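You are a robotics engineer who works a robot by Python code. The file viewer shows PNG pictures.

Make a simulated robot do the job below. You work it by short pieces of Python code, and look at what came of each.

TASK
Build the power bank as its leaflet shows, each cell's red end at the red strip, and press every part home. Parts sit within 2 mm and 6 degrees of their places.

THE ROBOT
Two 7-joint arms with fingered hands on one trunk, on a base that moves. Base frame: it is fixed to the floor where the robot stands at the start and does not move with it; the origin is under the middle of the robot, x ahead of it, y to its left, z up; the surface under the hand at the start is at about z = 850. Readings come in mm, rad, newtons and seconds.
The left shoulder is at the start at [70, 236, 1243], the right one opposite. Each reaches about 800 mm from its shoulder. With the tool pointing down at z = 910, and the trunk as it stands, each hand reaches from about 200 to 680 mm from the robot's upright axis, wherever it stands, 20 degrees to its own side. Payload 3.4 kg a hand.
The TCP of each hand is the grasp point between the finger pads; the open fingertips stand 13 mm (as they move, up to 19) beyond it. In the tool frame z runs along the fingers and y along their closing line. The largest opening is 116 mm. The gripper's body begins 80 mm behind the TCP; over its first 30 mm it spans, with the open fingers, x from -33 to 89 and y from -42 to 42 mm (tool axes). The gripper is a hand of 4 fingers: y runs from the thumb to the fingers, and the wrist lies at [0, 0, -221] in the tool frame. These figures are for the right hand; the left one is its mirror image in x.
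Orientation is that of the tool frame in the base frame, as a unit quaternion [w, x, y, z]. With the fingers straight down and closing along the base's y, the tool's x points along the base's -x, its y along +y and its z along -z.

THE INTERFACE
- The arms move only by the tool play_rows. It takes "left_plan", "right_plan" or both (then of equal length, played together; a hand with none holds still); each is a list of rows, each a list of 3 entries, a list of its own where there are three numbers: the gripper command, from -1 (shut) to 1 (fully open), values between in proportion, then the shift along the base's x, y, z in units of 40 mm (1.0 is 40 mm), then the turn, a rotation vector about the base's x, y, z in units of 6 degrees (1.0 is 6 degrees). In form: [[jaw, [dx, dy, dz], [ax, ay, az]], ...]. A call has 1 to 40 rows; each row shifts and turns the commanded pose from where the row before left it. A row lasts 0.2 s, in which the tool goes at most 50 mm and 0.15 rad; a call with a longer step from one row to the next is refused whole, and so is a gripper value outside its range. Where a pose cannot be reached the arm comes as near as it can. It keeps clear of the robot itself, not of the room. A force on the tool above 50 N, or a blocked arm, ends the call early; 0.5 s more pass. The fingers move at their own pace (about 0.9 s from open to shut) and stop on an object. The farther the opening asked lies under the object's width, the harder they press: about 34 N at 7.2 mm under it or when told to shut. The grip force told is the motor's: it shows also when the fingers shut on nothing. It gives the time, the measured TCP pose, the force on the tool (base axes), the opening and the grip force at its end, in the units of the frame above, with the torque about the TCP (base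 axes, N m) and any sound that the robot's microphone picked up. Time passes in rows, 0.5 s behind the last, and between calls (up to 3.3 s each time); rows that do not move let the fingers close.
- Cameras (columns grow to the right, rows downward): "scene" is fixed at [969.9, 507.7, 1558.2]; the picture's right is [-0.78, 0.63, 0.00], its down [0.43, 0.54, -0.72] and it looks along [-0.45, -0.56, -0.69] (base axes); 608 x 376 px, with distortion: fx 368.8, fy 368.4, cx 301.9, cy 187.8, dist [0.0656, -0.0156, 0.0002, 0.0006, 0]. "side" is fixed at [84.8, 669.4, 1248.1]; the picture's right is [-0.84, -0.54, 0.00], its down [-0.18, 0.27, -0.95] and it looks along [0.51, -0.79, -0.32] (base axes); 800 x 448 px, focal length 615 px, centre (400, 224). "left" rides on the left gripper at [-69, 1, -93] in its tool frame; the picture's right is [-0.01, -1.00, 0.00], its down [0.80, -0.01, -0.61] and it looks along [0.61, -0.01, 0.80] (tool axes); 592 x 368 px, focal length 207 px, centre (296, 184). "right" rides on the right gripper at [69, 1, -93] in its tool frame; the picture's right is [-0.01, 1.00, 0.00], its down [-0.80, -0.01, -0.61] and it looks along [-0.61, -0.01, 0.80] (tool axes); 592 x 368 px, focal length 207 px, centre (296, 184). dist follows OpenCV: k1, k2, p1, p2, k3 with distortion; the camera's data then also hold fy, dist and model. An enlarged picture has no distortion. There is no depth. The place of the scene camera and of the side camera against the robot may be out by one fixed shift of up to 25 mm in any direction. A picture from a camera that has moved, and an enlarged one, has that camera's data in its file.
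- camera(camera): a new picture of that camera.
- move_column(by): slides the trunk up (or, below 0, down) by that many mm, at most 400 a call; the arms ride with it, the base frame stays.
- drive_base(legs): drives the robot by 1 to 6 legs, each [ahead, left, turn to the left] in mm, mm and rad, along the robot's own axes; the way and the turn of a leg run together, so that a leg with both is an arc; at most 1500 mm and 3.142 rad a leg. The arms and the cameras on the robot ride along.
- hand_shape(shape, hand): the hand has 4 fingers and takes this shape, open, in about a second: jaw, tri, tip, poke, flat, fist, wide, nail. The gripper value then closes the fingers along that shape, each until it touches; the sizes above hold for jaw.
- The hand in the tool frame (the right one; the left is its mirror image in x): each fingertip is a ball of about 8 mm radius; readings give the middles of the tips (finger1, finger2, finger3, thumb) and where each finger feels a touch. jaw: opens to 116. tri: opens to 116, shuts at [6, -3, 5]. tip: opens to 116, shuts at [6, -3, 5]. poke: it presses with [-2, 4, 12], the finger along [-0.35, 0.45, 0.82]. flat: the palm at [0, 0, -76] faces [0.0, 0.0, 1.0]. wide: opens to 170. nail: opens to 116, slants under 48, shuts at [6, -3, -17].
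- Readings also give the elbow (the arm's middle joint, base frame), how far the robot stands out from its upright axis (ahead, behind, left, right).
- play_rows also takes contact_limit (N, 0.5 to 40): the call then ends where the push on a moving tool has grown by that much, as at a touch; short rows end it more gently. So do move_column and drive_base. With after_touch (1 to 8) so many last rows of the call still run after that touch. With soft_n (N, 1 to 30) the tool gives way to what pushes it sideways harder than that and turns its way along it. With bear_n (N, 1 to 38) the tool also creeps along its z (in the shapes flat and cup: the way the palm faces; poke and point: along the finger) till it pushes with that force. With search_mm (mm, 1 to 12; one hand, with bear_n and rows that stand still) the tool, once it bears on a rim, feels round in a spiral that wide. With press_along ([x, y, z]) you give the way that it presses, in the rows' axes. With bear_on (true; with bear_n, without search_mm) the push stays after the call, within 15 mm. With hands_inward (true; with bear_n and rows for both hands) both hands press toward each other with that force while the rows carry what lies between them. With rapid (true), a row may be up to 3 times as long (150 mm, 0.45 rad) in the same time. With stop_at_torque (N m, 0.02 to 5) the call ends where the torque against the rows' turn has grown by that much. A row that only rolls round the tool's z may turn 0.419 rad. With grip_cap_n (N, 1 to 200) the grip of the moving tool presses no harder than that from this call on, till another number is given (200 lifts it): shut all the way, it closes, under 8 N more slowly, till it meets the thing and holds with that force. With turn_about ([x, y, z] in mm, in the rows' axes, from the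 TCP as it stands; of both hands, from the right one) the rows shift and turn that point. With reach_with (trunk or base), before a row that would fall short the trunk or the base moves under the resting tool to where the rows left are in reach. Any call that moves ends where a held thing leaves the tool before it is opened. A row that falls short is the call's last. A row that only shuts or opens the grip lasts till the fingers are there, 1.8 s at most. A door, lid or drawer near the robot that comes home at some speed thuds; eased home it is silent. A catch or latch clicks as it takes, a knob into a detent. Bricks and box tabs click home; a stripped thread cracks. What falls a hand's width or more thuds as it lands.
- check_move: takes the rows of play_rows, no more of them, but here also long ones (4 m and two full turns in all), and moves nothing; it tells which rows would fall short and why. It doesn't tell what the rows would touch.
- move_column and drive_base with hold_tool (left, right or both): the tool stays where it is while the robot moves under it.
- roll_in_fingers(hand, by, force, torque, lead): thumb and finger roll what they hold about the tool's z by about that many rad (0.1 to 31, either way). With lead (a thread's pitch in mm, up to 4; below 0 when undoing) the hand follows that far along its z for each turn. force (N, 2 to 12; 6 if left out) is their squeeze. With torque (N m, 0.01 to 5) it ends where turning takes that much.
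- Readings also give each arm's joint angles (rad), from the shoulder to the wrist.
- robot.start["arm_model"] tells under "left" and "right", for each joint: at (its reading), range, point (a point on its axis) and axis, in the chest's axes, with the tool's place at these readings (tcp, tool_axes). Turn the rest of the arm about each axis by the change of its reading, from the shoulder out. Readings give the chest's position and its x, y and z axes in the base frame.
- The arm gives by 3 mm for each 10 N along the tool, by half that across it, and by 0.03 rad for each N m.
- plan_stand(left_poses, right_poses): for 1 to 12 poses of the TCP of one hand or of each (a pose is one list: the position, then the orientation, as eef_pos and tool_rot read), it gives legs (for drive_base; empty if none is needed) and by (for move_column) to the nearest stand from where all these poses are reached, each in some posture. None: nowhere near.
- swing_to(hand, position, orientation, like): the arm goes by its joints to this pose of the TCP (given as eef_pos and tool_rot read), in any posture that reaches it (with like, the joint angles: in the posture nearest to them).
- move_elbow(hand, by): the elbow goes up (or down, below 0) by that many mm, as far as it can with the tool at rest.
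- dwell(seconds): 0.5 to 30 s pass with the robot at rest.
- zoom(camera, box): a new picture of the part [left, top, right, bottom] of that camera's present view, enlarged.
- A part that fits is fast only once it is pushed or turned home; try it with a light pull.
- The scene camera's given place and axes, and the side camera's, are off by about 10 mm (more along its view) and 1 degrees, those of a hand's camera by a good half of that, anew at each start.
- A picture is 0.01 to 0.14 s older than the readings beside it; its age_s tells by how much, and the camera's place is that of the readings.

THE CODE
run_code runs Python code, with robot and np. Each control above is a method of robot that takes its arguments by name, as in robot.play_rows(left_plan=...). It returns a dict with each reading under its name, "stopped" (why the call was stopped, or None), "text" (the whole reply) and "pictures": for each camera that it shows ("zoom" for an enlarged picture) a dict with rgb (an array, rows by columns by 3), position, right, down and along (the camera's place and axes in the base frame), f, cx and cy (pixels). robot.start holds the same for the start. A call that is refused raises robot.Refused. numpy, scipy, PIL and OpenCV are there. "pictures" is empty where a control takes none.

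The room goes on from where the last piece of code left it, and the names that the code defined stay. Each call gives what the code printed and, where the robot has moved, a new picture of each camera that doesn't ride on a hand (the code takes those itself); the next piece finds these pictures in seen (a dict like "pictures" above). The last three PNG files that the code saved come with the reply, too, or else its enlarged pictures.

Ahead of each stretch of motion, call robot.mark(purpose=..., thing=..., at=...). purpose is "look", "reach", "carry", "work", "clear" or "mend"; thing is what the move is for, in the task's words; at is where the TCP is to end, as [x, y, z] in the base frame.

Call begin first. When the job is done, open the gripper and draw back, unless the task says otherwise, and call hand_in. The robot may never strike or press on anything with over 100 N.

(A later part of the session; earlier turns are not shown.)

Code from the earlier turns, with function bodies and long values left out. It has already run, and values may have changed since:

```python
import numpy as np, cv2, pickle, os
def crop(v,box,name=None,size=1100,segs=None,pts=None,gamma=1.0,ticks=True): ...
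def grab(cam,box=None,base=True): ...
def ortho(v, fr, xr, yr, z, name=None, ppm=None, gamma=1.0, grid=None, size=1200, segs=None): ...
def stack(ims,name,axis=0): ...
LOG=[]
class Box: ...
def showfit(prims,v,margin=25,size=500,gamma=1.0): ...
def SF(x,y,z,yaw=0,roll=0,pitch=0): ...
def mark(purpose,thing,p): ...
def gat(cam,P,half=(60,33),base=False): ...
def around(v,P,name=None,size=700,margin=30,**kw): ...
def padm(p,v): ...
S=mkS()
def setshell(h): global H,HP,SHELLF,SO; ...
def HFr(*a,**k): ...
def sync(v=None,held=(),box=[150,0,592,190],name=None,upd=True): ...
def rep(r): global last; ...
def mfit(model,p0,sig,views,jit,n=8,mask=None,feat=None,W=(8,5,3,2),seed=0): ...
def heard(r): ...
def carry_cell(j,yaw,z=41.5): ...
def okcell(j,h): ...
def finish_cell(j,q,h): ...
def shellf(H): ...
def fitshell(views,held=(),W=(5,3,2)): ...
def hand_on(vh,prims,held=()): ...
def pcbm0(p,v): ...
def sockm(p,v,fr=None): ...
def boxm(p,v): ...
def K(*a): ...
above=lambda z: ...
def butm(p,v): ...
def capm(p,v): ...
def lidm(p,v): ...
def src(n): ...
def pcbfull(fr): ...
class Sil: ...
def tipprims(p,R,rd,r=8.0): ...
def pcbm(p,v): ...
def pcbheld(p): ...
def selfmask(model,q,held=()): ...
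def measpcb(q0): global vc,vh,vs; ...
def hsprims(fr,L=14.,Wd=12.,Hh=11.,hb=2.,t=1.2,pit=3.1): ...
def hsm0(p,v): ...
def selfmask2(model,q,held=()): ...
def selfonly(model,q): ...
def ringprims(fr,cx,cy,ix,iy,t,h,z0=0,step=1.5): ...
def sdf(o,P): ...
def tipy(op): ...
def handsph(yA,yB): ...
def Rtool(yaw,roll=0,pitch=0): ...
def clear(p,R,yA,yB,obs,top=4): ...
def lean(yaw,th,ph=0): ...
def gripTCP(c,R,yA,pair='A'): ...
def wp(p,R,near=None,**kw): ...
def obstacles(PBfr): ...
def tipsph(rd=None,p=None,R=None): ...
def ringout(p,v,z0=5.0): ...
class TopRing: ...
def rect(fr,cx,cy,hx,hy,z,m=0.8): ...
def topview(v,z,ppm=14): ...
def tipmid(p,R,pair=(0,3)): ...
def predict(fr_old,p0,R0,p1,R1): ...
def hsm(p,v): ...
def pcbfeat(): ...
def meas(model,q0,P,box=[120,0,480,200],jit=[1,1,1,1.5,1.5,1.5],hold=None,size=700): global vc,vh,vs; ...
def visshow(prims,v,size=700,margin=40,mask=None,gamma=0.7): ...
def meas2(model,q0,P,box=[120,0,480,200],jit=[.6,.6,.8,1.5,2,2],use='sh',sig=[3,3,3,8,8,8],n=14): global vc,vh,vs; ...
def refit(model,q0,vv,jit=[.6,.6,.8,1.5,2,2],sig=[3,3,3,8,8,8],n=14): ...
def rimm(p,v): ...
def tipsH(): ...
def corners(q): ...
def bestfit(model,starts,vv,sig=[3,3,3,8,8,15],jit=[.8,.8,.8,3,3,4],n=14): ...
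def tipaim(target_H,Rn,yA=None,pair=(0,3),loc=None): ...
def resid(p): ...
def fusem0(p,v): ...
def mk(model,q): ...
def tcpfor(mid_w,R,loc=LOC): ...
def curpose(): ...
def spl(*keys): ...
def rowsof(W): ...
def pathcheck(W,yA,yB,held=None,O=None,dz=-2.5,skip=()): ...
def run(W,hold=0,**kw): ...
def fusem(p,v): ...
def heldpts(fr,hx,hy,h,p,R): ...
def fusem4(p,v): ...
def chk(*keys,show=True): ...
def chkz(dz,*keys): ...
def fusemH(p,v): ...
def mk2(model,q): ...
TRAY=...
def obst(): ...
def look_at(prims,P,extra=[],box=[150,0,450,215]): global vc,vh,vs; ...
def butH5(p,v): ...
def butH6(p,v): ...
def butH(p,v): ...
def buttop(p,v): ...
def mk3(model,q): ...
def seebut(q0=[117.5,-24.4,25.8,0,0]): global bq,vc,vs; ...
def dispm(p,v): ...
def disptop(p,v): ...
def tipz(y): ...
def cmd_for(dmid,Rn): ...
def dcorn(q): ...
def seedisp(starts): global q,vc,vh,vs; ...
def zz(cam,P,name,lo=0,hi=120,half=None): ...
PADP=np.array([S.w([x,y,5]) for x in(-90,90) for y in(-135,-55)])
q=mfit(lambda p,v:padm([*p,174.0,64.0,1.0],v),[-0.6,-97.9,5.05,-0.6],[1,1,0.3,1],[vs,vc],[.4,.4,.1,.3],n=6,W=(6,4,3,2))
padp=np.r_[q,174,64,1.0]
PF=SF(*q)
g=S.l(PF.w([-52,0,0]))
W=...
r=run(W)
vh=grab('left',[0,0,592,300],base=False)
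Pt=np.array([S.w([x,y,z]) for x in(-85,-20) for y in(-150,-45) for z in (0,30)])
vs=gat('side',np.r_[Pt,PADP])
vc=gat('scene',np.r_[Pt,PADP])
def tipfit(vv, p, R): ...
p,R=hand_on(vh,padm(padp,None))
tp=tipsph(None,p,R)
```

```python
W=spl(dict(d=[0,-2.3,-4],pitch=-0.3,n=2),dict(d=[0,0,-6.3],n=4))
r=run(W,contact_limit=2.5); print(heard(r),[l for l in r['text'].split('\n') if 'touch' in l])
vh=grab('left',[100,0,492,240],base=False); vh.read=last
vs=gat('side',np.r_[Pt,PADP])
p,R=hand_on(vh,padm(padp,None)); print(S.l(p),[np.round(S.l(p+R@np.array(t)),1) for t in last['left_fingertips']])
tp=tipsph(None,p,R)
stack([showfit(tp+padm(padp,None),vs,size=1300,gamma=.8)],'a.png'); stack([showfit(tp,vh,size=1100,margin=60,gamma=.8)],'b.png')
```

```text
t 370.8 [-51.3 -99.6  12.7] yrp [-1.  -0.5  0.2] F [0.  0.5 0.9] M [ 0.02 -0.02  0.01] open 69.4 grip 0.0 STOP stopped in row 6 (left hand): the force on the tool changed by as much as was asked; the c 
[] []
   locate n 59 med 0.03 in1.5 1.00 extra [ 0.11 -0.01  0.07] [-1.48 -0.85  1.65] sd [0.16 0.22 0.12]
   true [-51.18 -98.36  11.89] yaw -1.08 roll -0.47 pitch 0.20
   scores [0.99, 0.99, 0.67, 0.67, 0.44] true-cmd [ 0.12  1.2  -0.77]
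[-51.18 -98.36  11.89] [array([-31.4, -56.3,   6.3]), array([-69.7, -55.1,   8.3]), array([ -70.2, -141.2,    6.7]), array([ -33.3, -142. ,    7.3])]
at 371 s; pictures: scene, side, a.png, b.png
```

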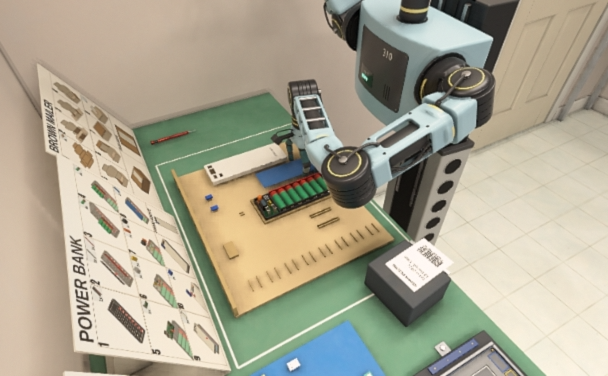

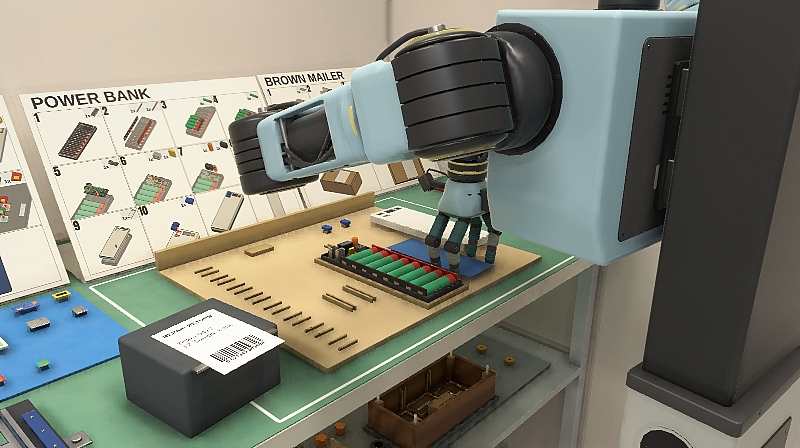

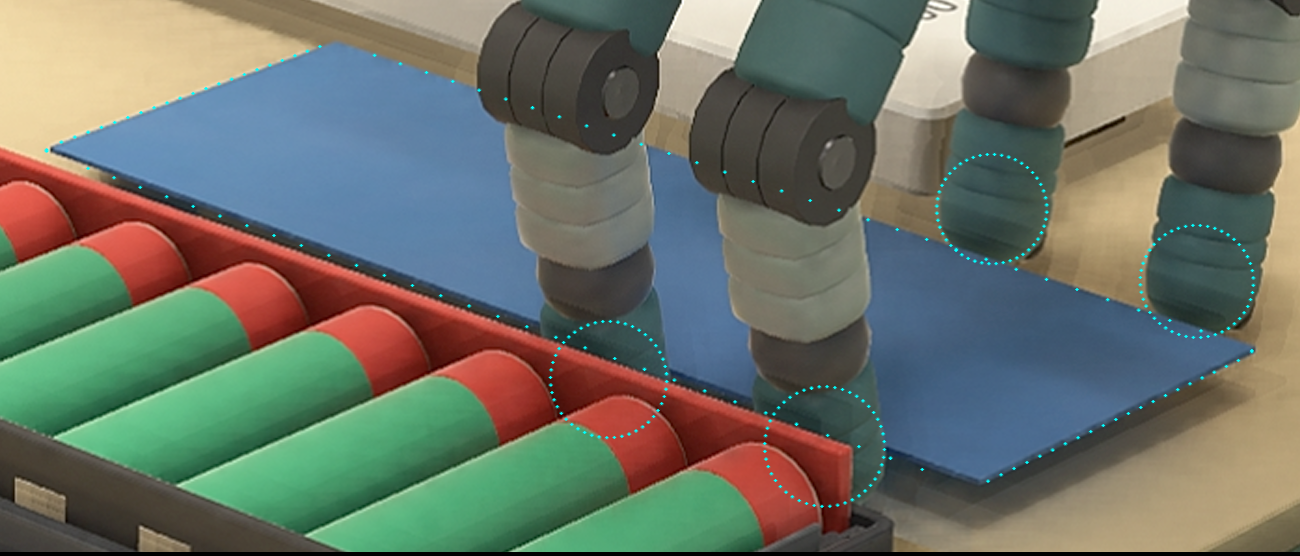

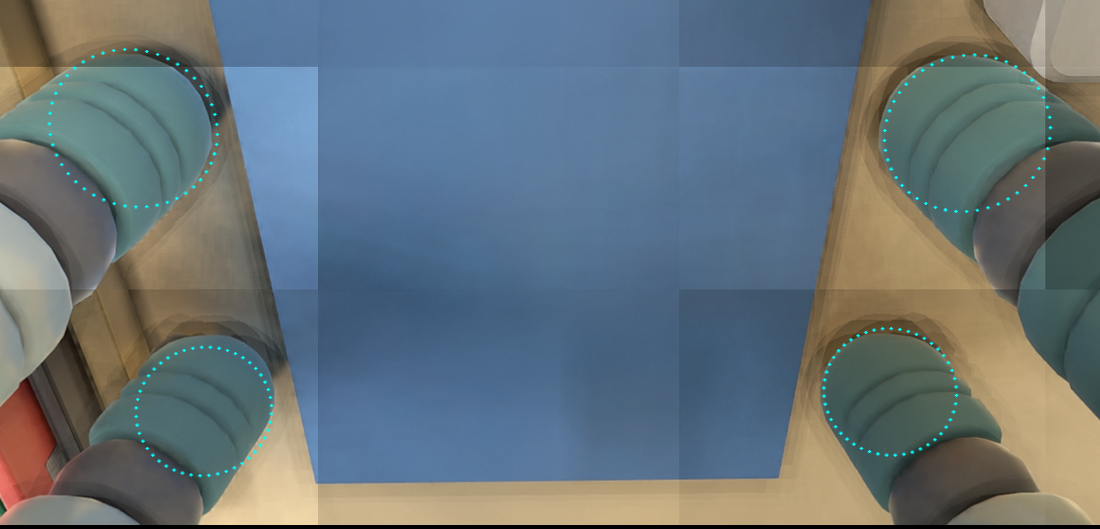

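```python
print(curpose())
W=[dict(w) for w in spl(dict(open=56,n=1))]
r=run(W,hold=1,grip_cap_n=6); print([l for l in r['text'].split('\n') if 'touch' in l], np.round(r['left_fingertips'],1).tolist())
if 58<r['left_opening']<66:
    mark('carry','blue pad',[-51,0,33])
    r=run(spl(dict(d=[0,0,8],n=3))); print([l for l in r['text'].split('\n') if 'touch' in l], np.round(r['left_fingertips'],1).tolist())
PADP2=np.r_[PADP,PADP+[0,0,12]]
vs=gat('side',PADP2); vc=gat('scene',PADP2); vh=grab('left',[100,0,492,240],base=False); vh.read=last
def padm6(p,v): return [Box(HFr(*p[:6]),[87,32,0.5],0.1)]
around(vs,PADP2,'a.png',size=1300,margin=20,gamma=.8); crop(vh,[600,0,2950,1440],'b.png',size=900)
```

```text
[-51.3  -99.55  12.66  -0.97  -0.47   0.2   70.  ]
t 372.1 [-53.  -99.7  14.5] yrp [-1.  0.  0.] F [ 0.5 -0.   2.3] M [-0.03  0.    0.02] open 57.4 grip 5.4  
   rows 2 err [-1.69 -0.18  1.8 ]
['left_touch: [[-18.5, 31.6, 9.1], [18.0, 31.1, 8.3], [18.9, -32.7, 8.1], [-19.2, -32.1, 7.9]]'] [[-18.3, 37.3, 4.1], [18.6, 37.5, 4.8], [18.8, -38.0, 5.4], [-19.0, -37.5, 4.2]]
at 372 s; pictures: scene, side, a.png, b.png
```

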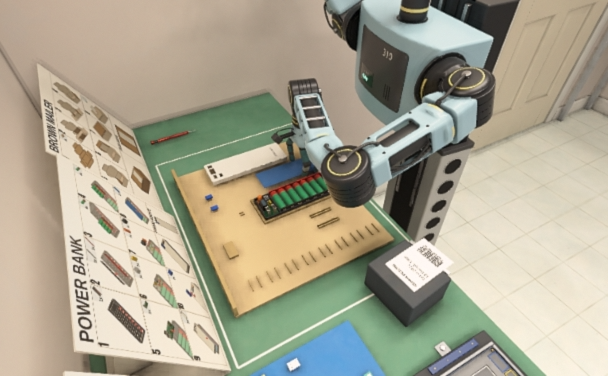

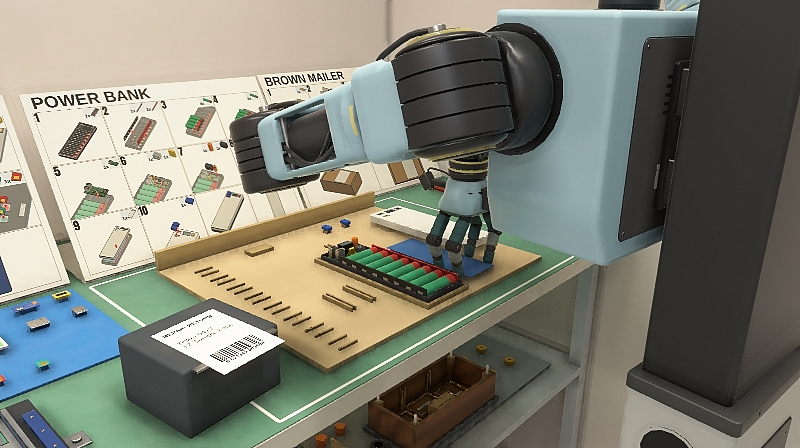

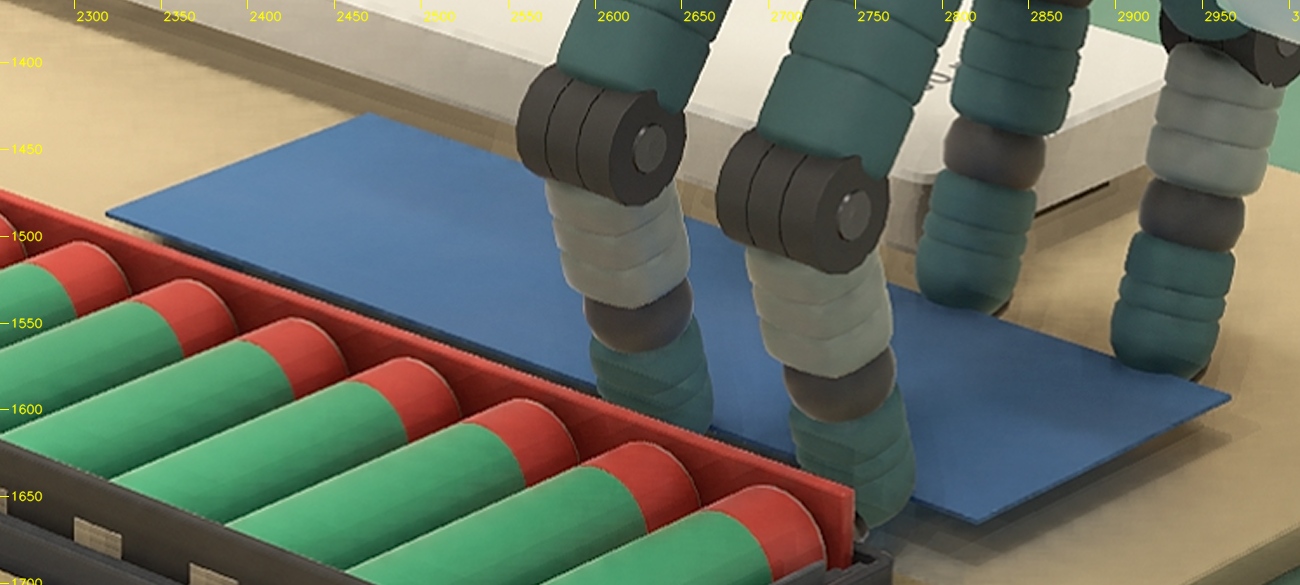

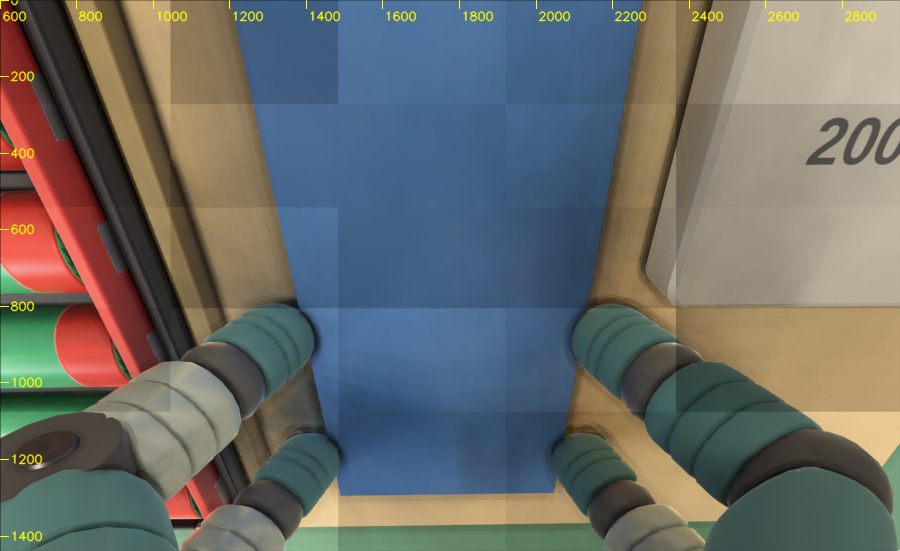

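```python
mark('carry','blue pad',[-51,0,33])
r=run(spl(dict(d=[0,0,7],n=3))); print([l for l in r['text'].split('\n') if 'touch' in l], np.round(r['left_fingertips'],1).tolist(),heard(r))
vs=gat('side',PADP2); vc=gat('scene',PADP2); vh=grab('left',[100,0,492,240],base=False); vh.read=last
around(vs,PADP2,'a.png',size=1300,margin=20,gamma=.8); crop(vh,[600,0,2950,1440],'b.png',size=900)
```

```text
t 373.6 [-51.6 -99.4  19.2] yrp [-1.  0.  0.] F [ 0.6  0.7 -0.1] M [0.01 0.   0.  ] open 55.4 grip 0.1 STOP stopped in row 3 (left hand): the held thing left the tool; the commanded pose is now the  
[] [[-19.4, 35.1, 5.5], [18.8, 35.3, 4.9], [19.5, -35.9, 5.1], [-18.6, -36.4, 5.5]] []
at 374 s; pictures: scene, side, a.png, b.png
```

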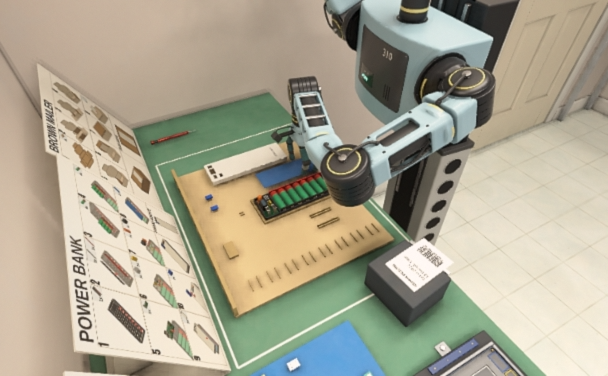

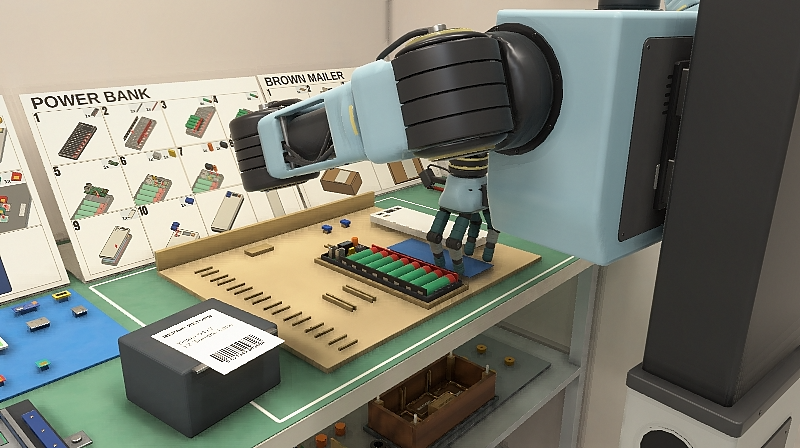

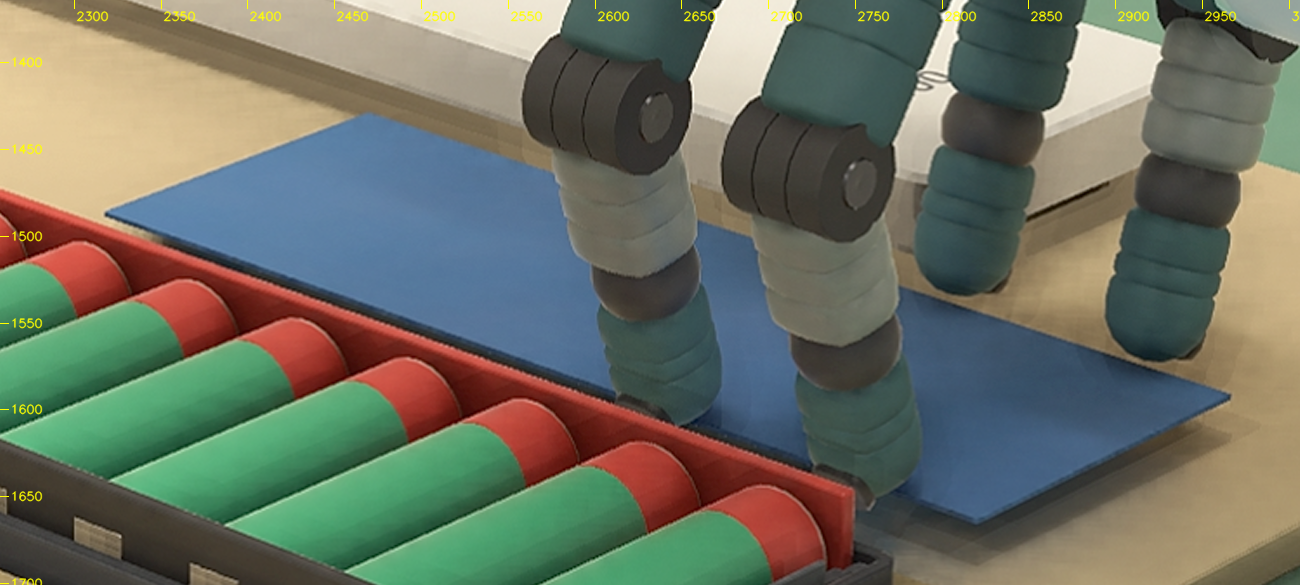

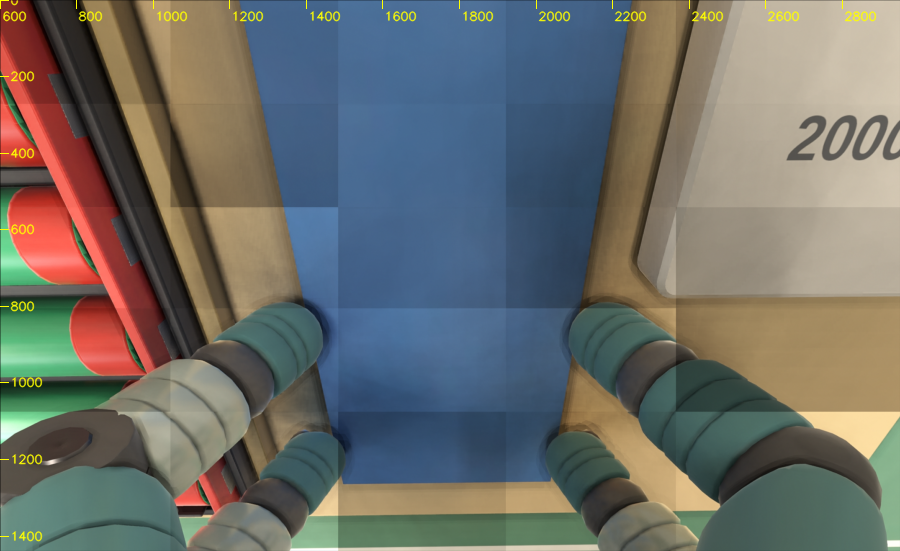

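```python
print(curpose(), last['time'])
for l in LOG:
    t=l.get('left_touch')
    if t is None or l['left_grip_force']<0.8 or not len(t): continue
    T=np.array(l['left_fingertips']); t=np.array(t,float).reshape(-1,3)
    d=[]
    for x in t:
        i=np.linalg.norm(T-x,axis=1).argmin(); d.append(round(float(x[2]-T[i][2]),1))
    print('t %.1f'%l['time'],'z %.1f'%S.l(np.array(l['left_eef_pos']))[2],'open',l['left_opening'],'grip',l['left_grip_force'],'tz',np.round(t[:,2],1).tolist(),'mean d %.1f'%np.mean(d))
```

```text
[-51.63 -99.4   19.16  -0.97   0.     0.    56.  ] 373.6
t 16.4 z 18.8 open 0.6 grip 20.1 tz [4.2, 4.5, 4.9, 3.1] mean d 0.6
t 18.8 z 35.7 open 0.6 grip 20.0 tz [3.6, 4.1, 3.7, 2.6] mean d -0.1
t 19.9 z 33.9 open 1.3 grip 20.4 tz [3.6, 4.0, 4.1, 3.8] mean d 0.2
t 21.3 z 30.2 open 2.5 grip 20.2 tz [4.6, 3.8, 4.2, 2.2] mean d 0.1
t 21.9 z 30.1 open 2.2 grip 19.9 tz [3.3, 4.3, 3.2, 2.7] mean d -0.2
t 23.7 z 22.5 open 2.7 grip 19.7 tz [4.2, 3.8, 5.6, 3.0] mean d 0.6
t 25.1 z 22.3 open 2.6 grip 20.0 tz [4.4, 4.9, 5.4, 5.3] mean d 1.7
Traceback (most recent call last):
  File "code234", line 5, in <module>
    T=np.array(l['left_fingertips']); t=np.array(t,float).reshape(-1,3)
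                                        ~~~~~~~~^^^^^^^^^
ValueError: setting an array element with a sequence. The requested array has an inhomogeneous shape after 1 dimensions. The detected shape was (4,) + inhomogeneous part.
at 374 s; pictures: none, as the robot has not moved
```

```python
for l in LOG:
    t=l.get('left_touch')
    if t is None or l['left_grip_force']<0.8: continue
    T=np.array(l['left_fingertips']); idx=[i for i,x in enumerate(t) if x is not None and hasattr(x,'__len__') and len(x)==3]
    if not idx or l['time']<60: continue
    print('t %.1f'%l['time'],'z %.1f'%S.l(np.array(l['left_eef_pos']))[2],'op',l['left_opening'],'g',l['left_grip_force'],'tz',[t[i][2] for i in idx],'d %.1f'%np.mean([t[i][2]-T[i][2] for i in idx]))
```

```text
t 63.0 z 25.5 op 14.8 g 16.1 tz [5.3, 5.8, 5.3, 5.3] d 1.6
t 64.2 z 15.8 op 14.8 g 16.5 tz [5.0, 5.5, 4.9, 4.9] d 1.3
t 71.5 z 24.2 op 0.4 g 16.5 tz [3.3, 4.4, 5.2, 4.4] d 0.6
t 72.7 z 25.8 op 0.4 g 16.0 tz [4.4, 3.7, 4.9, 5.5] d 0.9
t 73.5 z 25.9 op 0.4 g 15.4 tz [4.4, 3.8, 4.2, 4.8] d 0.5
t 74.6 z 24.1 op 0.4 g 16.3 tz [3.8, 3.9, 4.1, 3.2] d -0.0
t 76.4 z 21.6 op 0.4 g 16.1 tz [4.1, 4.3, 4.6, 3.9] d 0.5
t 84.4 z 14.1 op 13.0 g 15.2 tz [5.8, 6.1, 4.5, 4.9] d 0.6
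t 87.8 z 44.0 op 13.2 g 16.2 tz [5.4, 6.7, 5.2, 4.9] d 0.8
t 88.9 z 40.1 op 13.2 g 16.2 tz [5.7, 4.8, 4.4, 4.9] d 0.2
t 90.6 z 31.2 op 13.2 g 15.8 tz [5.9, 6.2, 5.4, 5.2] d 0.9
t 91.5 z 26.8 op 13.2 g 15.6 tz [5.9, 6.1, 5.0, 5.3] d 1.1
t 101.4 z 13.2 op 15.6 g 16.4 tz [5.0, 5.1, 4.9, 5.9] d 1.2
t 107.6 z 44.7 op 15.5 g 16.2 tz [4.5, 4.8, 5.0, 4.8] d 0.7
t 109.2 z 38.0 op 15.5 g 16.1 tz [4.9, 4.6, 4.9, 4.3] d 0.6
t 109.8 z 36.0 op 15.5 g 16.2 tz [5.4, 4.5, 4.4, 4.6] d 0.7
t 110.6 z 36.6 op 15.5 g 15.8 tz [4.7, 4.8, 4.7, 4.1] d 0.5
t 111.5 z 35.8 op 15.6 g 16.2 tz [4.9, 4.9, 5.1, 4.5] d 0.8
t 112.1 z 32.4 op 15.6 g 16.3 tz [4.8, 5.3, 5.9, 4.9] d 1.1
t 122.0 z 13.9 op 16.2 g 15.9 tz [5.3, 4.5, 4.4, 4.4] d 1.1
t 128.7 z 38.1 op 16.2 g 15.8 tz [4.9, 4.2, 4.6, 5.4] d 1.5
t 129.9 z 37.7 op 16.2 g 15.5 tz [5.2, 5.6, 5.3, 4.6] d 1.9
t 130.9 z 33.9 op 16.2 g 16.2 tz [5.1, 5.4, 5.1, 4.5] d 1.8
t 131.7 z 33.5 op 16.2 g 16.2 tz [4.6, 5.0, 5.2, 4.6] d 1.6
t 143.7 z 13.9 op 16.7 g 15.7 tz [5.2, 4.8, 5.0, 5.0] d 1.2
t 146.8 z 42.6 op 16.7 g 15.8 tz [4.2, 5.6, 4.8, 4.5] d 0.9
t 148.0 z 37.7 op 16.9 g 15.8 tz [4.2, 4.5, 5.4, 5.2] d 1.0
t 148.7 z 38.2 op 16.9 g 16.2 tz [4.1, 4.5, 4.7, 5.0] d 0.7
t 149.2 z 37.7 op 16.9 g 16.1 tz [3.6, 5.2, 5.5, 5.9] d 1.2
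t 157.7 z 14.2 op 16.8 g 16.1 tz [5.6, 3.9, 5.2, 4.0] d 0.9
t 164.4 z 41.2 op 16.7 g 15.6 tz [4.0, 5.2, 5.6, 5.3] d 1.0
t 165.4 z 37.6 op 16.7 g 15.5 tz [4.0, 5.1, 4.4, 4.9] d 0.6
t 166.1 z 37.4 op 16.7 g 16.1 tz [4.3, 4.7, 4.5, 4.5] d 0.5
t 166.7 z 36.9 op 16.7 g 16.5 tz [3.6, 5.0, 4.9, 5.4] d 0.7
t 175.5 z 14.9 op 15.6 g 15.8 tz [4.1, 4.8, 5.0, 3.4] d 0.6
t 179.6 z 40.5 op 15.6 g 16.0 tz [4.8, 4.4, 5.5, 4.3] d 1.0
t 180.8 z 37.4 op 14.6 g 16.1 tz [4.9, 5.7, 5.0, 5.0] d 0.9
t 181.6 z 36.5 op 14.6 g 15.6 tz [5.0, 5.0, 5.8, 4.7] d 0.8
t 190.9 z 13.3 op 16.9 g 16.1 tz [5.3, 5.1, 5.1, 4.4] d 1.2
t 194.3 z 41.6 op 16.7 g 16.2 tz [5.1, 5.0, 4.5, 3.9] d 0.8
t 195.6 z 37.6 op 16.8 g 15.6 tz [5.1, 5.1, 5.2, 4.2] d 0.9
t 204.8 z 16.4 op 14.4 g 16.3 tz [4.9, 5.1, 6.6, 4.4] d 0.8
t 210.8 z 14.6 op 13.0 g 16.2 tz [6.1, 10.6, 12.1, 6.6] d 4.0
t 212.2 z 22.5 op 13.4 g 16.5 tz [4.3, 5.5, 6.0, 4.8] d 0.9
t 219.6 z 39.5 op 13.4 g 16.1 tz [5.0, 5.2, 5.8, 5.5] d 1.1
t 220.3 z 39.3 op 13.4 g 16.7 tz [4.7, 4.8, 5.4, 5.0] d 0.8
t 220.9 z 39.1 op 13.4 g 15.7 tz [5.1, 4.8, 6.3, 5.8] d 1.3
t 221.3 z 37.8 op 13.4 g 15.4 tz [4.6, 5.2, 6.3, 4.4] d 0.9
t 235.8 z 17.7 op 10.5 g 12.0 tz [3.1, 3.2] d 0.1
t 240.2 z 37.4 op 10.5 g 12.1 tz [3.5, 2.6] d -0.0
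t 241.7 z 25.1 op 10.5 g 11.7 tz [3.3, 3.3] d 0.2
t 243.3 z 21.3 op 11.5 g 11.8 tz [3.4, 4.6] d 0.8
t 252.7 z 17.7 op 14.5 g 7.9 tz [3.8, 3.5] d 0.4
t 256.7 z 29.3 op 13.9 g 7.7 tz [5.1, 4.5] d 1.3
t 258.2 z 30.0 op 12.4 g 8.1 tz [5.7, 6.3] d 1.8
t 268.9 z 30.6 op 9.0 g 3.7 tz [6.1, 9.6] d 4.8
t 283.0 z 28.4 op 11.7 g 2.0 tz [9.5, 7.6] d 4.4
t 284.7 z 28.7 op 11.6 g 2.3 tz [8.0, 8.3] d 4.0
t 296.7 z 20.0 op 1.0 g 2.8 tz [3.8, 4.9] d -0.9
t 300.9 z 38.4 op 1.0 g 2.5 tz [3.6, 5.1] d -0.9
t 301.9 z 34.5 op 1.0 g 2.7 tz [4.4, 4.9] d -0.5
t 306.8 z 32.7 op 0.2 g 10.7 tz [7.3] d 3.2
t 319.8 z 22.7 op 9.7 g 3.2 tz [3.9, 4.7] d 0.4
t 325.7 z 36.7 op 9.0 g 3.8 tz [3.7, 4.3] d 0.1
t 326.9 z 35.9 op 9.0 g 4.0 tz [3.2, 4.3] d -0.1
t 328.3 z 30.0 op 9.0 g 4.6 tz [4.2, 3.8] d 0.1
t 329.7 z 27.3 op 9.1 g 11.1 tz [3.9, 3.8] d -0.1
t 342.2 z 21.4 op 11.5 g 4.1 tz [4.3, 3.8] d -0.0
t 346.4 z 51.3 op 11.2 g 4.1 tz [4.0, 4.2] d 0.0
t 347.9 z 37.2 op 11.2 g 4.4 tz [4.2, 3.7] d -0.1
t 348.7 z 33.6 op 11.3 g 4.4 tz [6.0, 3.9] d 0.9
t 372.1 z 14.5 op 57.4 g 5.4 tz [9.1, 8.3, 8.1, 7.9] d 3.7
at 374 s; pictures: none, as the robot has not moved
```

```python
vs=gat('side',np.r_[Pt,PADP]); vc=gat('scene',PADP)
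q=mfit(lambda p,v:padm([*p,174.0,64.0,1.0],v),padp[:4],[1,1,0.3,1],[vs,vc],[.5,.5,.1,.3],n=8,W=(6,4,3,2))
padp=np.r_[q,174,64,1.0]; TRAY['pad']=padm(padp,None)[0]; PF=SF(*q); print(S.l(PF.w([-51,0,0])))
vh=grab('left',[100,0,492,240],base=False); vh.read=last
p,R=hand_on(vh,padm(padp,None)); print(PF.l(p),[np.round(S.l(p+R@np.array(t)),1) for t in last['left_fingertips']])
tp=tipsph(None,p,R)
stack([showfit(tp+padm(padp,None),vs,size=1300,gamma=.8)],'a.png')
```

```text
score 0.62 (8 of 8) fit [-0.5, -99.2, 5.15, -0.2] [('side', 101, 0.28), ('scene', 92, 0.45)]
[-51.5  -99.02   5.15]
   locate n 45 med 0.04 in1.5 1.00 extra [-0.02  0.01  0.13] [-0.21  0.35  0.86] sd [0.12 0.15 0.11]
   true [-51.84 -99.18  18.89] yaw -1.07 roll -0.02 pitch -0.03
   scores [0.99, 0.99, 0.98, 0.79, 0.56] true-cmd [-0.21  0.23 -0.27]
[-51.33  -0.16  13.73] [array([-31.8, -64.4,  13.4]), array([-70. , -63.5,  14. ]), array([ -72. , -134.7,   13.8]), array([ -33.9, -135.9,   13.4])]
at 374 s; pictures: a.png
```

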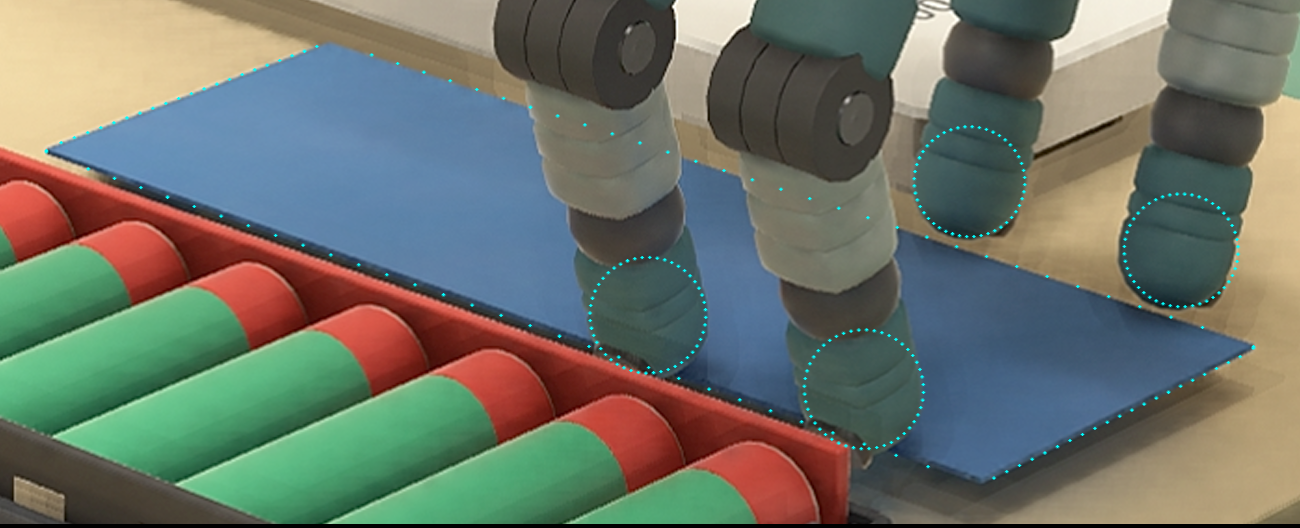

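```python
mark('mend','blue pad',[-51.6,-99.3,11.5])
W=spl(dict(d=[0,0,-0.3],open=69,yaw=0,n=2),dict(d=[0,0,-6],n=2),dict(d=[0,0,-3.0],n=2))
r=run(W); print([l for l in r['text'].split('\n') if 'touch' in l],heard(r))
vh=grab('left',[100,0,492,240],base=False); vh.read=last
vs=gat('side',np.r_[Pt,PADP])
p,R=hand_on(vh,padm(padp,None)); print(PF.l(p),[np.round(S.l(p+R@np.array(t)),1) for t in last['left_fingertips']])
tp=tipsph(None,p,R)
stack([showfit(tp+padm(padp,None),vs,size=1300,gamma=.8)],'a.png'); stack([showfit(tp,vh,size=1000,margin=60,gamma=.8)],'b.png')
```

```text
t 374.9 [-52.6 -99.3  12.2] yrp [0.1 0.  0. ] F [1.1 0.7 2.5] M [ 0.05 -0.04  0.03] open 69.4 grip 0.0  
   rows 6 err [-0.94  0.15  2.3 ]
['left_touch: [[-18.7, 47.1, 12.7], -, [18.6, -45.6, 13.1], [-17.9, -46.4, 13.4]]'] []
   locate n 59 med 0.19 in1.5 1.00 extra [0.04 0.04 0.19] [0.66 1.62 0.09] sd [0.17 0.15 0.09]
   true [-52.5  -98.67  11.4 ] yaw 0.03 roll 0.03 pitch 0.09
   scores [0.98, 0.98, 0.98, 0.79, 0.48] true-cmd [-0.87  0.74  1.55]
[-51.99   0.35   6.25] [array([-33.5, -55.2,   6.3]), array([-72.2, -56.5,   7.5]), array([ -72. , -140.8,    6.3]), array([ -34.2, -140.5,    5.6])]
at 375 s; pictures: scene, side, a.png, b.png
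```

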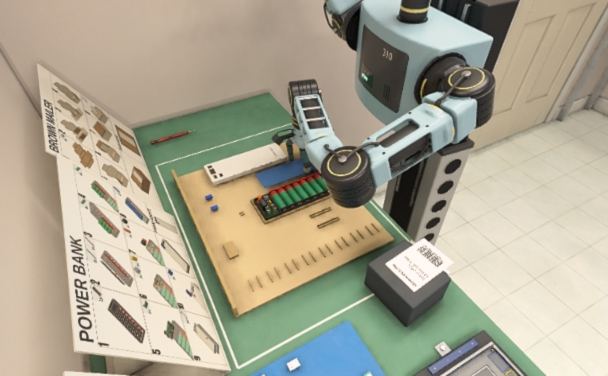

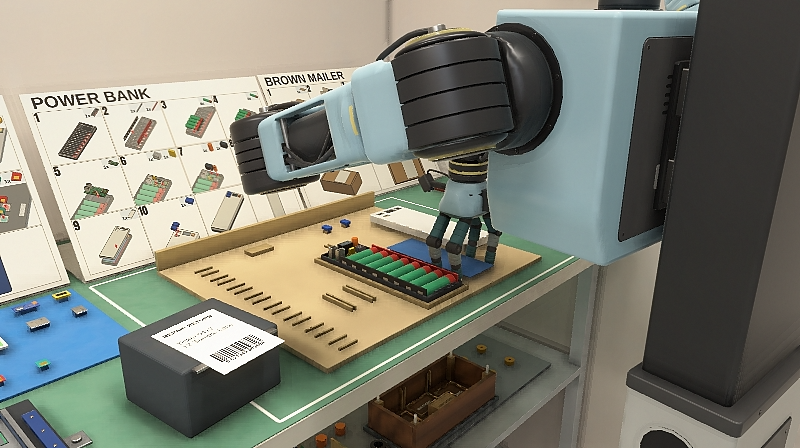

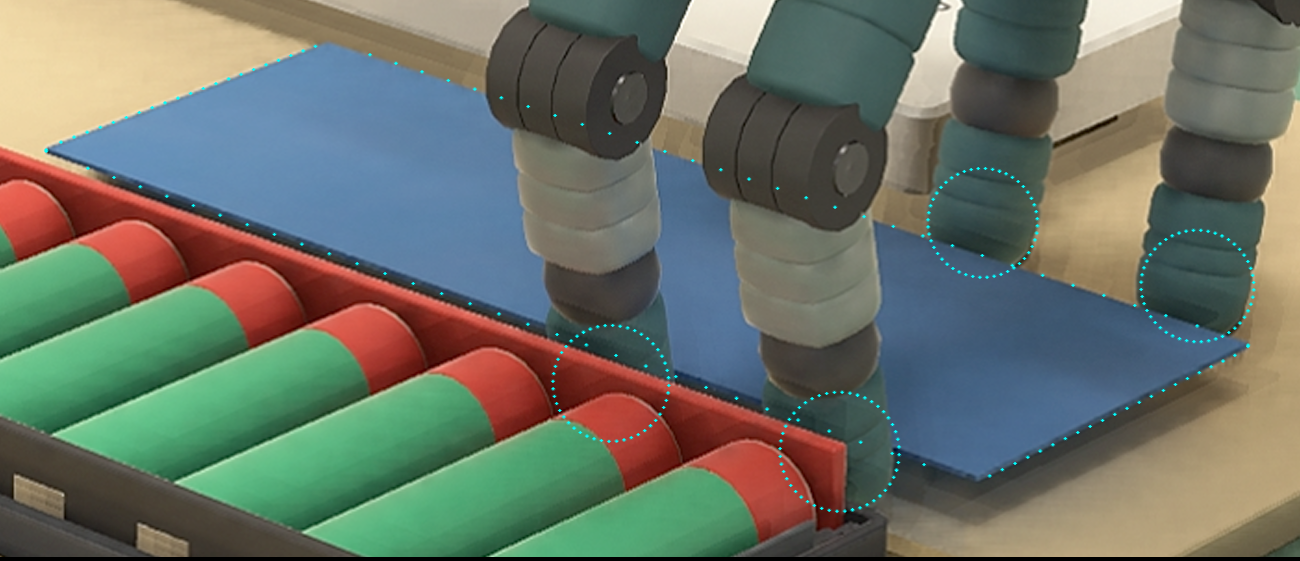

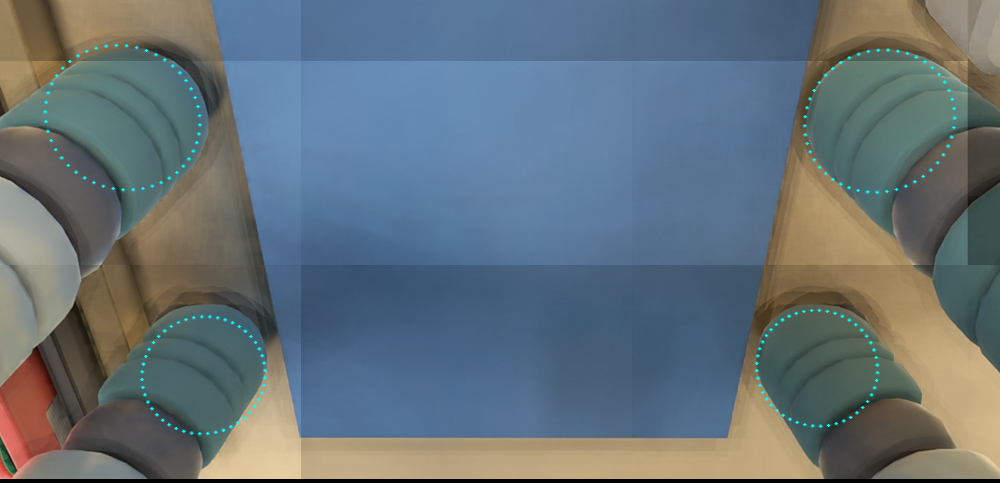

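```python
def tch(r):
    t=r.get('left_touch'); T=np.array(r['left_fingertips'])
    if t is None: return []
    return [(np.round(x,1).tolist()) for x in t if x is not None and hasattr(x,'__len__') and len(x)==3]
TRAY.pop('pad',None)
hx=S.l(H.w([-52,0,0]))
def carry(): return spl(dict(p=[-52,-98.5,31],n=3),dict(p=[-52,-76,43],n=2),dict(p=[hx[0],-14,43],n=4),dict(p=[hx[0],hx[1]-0.5,37],n=2))
Wc=carry(); pathcheck(Wc,39,39,dz=-1.5,held=np.array([[x,y,7.5] for x in(-139,-60,0,35) for y in(-32,0,32)],float)); print(robot.check_move(left_plan=rowsof(Wc)[0])['text'][:30])
```

```text
rows 11 max step 17.7 max turn 0.0
[(1.5, 'tray', 7.4, 'tray'), (3.1, 'lid', 10.6, 'lid'), (5.3, 'lid', 11.6, 'lid'), (10.1, 'red', 22.2, 'lid'), (8.3, 'red', 16.0, 'red'), (9.7, 'c2', 15.2, 'red'), (9.7, 'c2', 15.6, 'red'), (9.7, 'c2', 15.8, 'c4'), (9.7, 'c2', 15.1, 'usb1'), (5.1, 'blk', 11.2, 'red'), (3.0, 'blk', 8.2, 'blk')]
every row is in reach
left fin
at 375 s; pictures: scene, side
```

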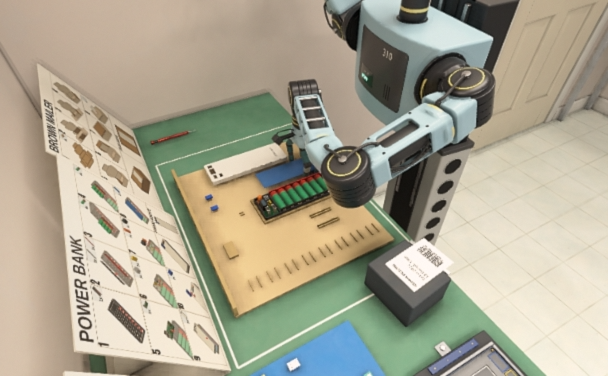

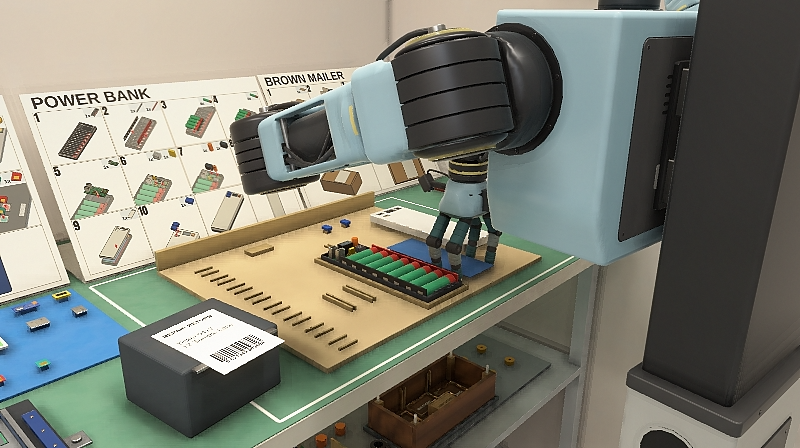

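```python
r=run(spl(dict(d=[0,0,-1.2],open=64,n=1),dict(open=53,n=1)),grip_cap_n=4); print(tch(r),np.round(r['left_fingertips'],1).tolist())
z=S.l(np.array(r['left_eef_pos']))[2]
if z<13.3 and 58.5<r['left_opening']<64:
    mark('carry','blue pad',[hx[0],hx[1],35])
    r=run(carry()); print(tch(r),np.round(r['left_fingertips'],1).tolist(),heard(r))
PH=np.array([S.w([x,y,z]) for x in(-92,92) for y in(-45,45) for z in (15,32)])
vs=gat('side',PH); vc=gat('scene',PH)
around(vs,PH,'a.png',size=1300,margin=20,gamma=.8); around(vc,PH,'b.png',size=1100,margin=20,gamma=.8)
```

```text
t 375.8 [-52.7 -99.5  11.8] yrp [0.1 0.  0. ] F [0.6 0.6 9.8] M [ 0.05  0.04 -0.01] open 60.3 grip 4.2  
   rows 2 err [-1.1  -0.08  3.1 ]
[[-18.9, 38.7, 9.9], [18.6, 37.6, 9.1], [18.2, -39.0, 10.1], [-17.8, -36.1, 8.7]] [[-18.9, 39.6, 3.9], [18.7, 39.4, 4.0], [18.5, -39.6, 4.8], [-19.0, -38.5, 4.0]]
t 377.1 [-51.7 -97.3  28.4] yrp [ 0.1 -0.   0.1] F [0.2 0.8 0.1] M [ 0.01  0.   -0.04] open 52.2 grip 0.0 STOP stopped in row 5 (left hand): the held thing left the tool; the commanded pose is now the  
[] [[-19.7, 34.1, 4.6], [19.3, 34.1, 4.4], [19.6, -34.5, 5.1], [-19.4, -33.8, 3.9]] []
at 377 s; pictures: scene, side, a.png, b.png
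```

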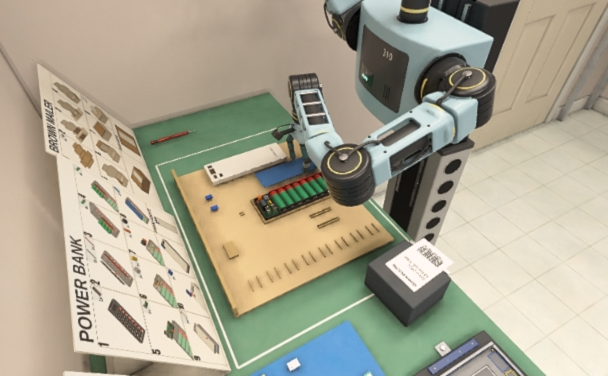

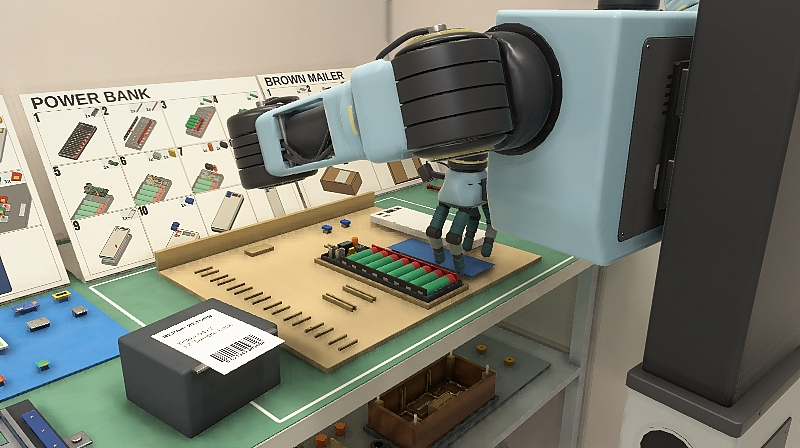

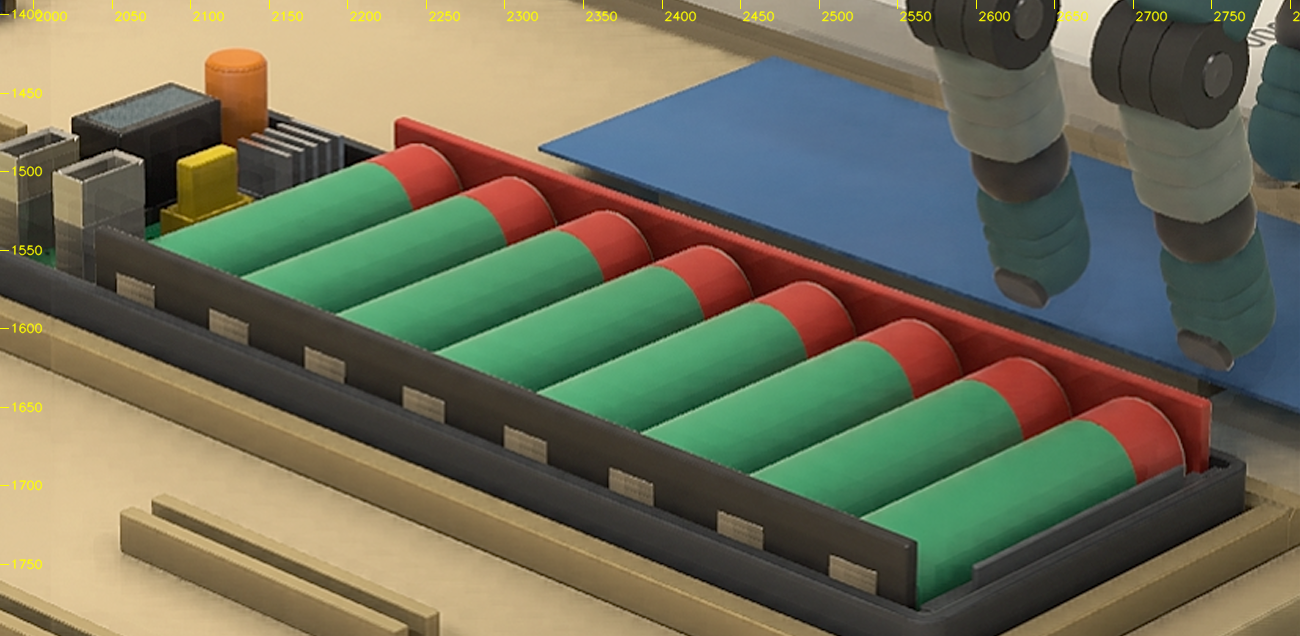

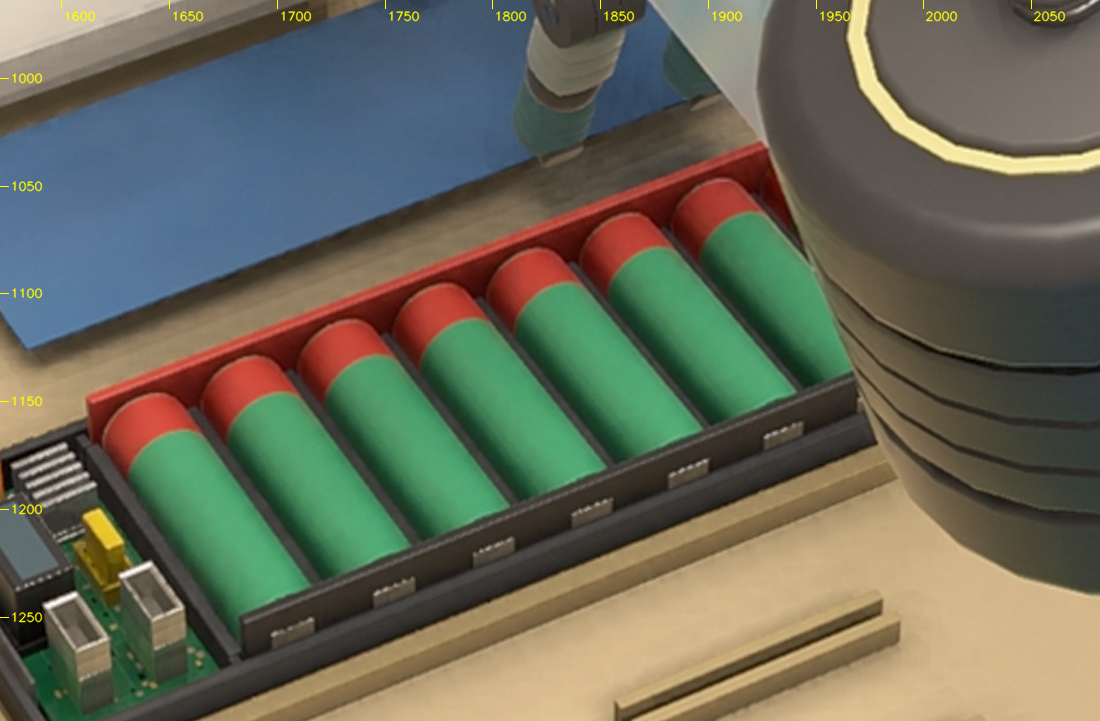

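```python
print(set(l.get('left_shape') for l in LOG), curpose())
vs=gat('side',np.r_[Pt,PADP]); vc=gat('scene',PADP)
q=mfit(lambda p,v:padm([*p,174.0,64.0,1.0],v),padp[:4],[2,2,0.3,2],[vs,vc],[.8,.8,.1,.5],n=8,W=(8,5,3,2))
padp=np.r_[q,174,64,1.0]; TRAY['pad']=padm(padp,None)[0]; PF=SF(*q); print(S.l(PF.w([-51,0,0])))
a=ortho(vs,S,(-110,110),(-150,-40),5.05,ppm=6,gamma=0.7,grid=10); b=ortho(vc,S,(-110,110),(-150,-40),5.05,ppm=6,gamma=0.6,grid=10)
stack([a,b],'a.png',axis=0)
Pb2=np.array([S.w([x,y,0]) for x in(190,275) for y in(30,130)])
v3=gat('scene',Pb2); ortho(v3,S,(190,280),(30,130),4.0,'b.png',ppm=7,grid=10)
```

```text
{'jaw', 'tip'} [-51.67 -97.28  28.36   0.07  -0.01   0.11  53.  ]
score 0.65 (8 of 8) fit [0.18, -102.03, 5.15, 0.43] [('side', 104, 0.39), ('scene', 93, 0.48)]
[ -50.82 -102.42    5.15]
at 377 s; pictures: a.png, b.png
```

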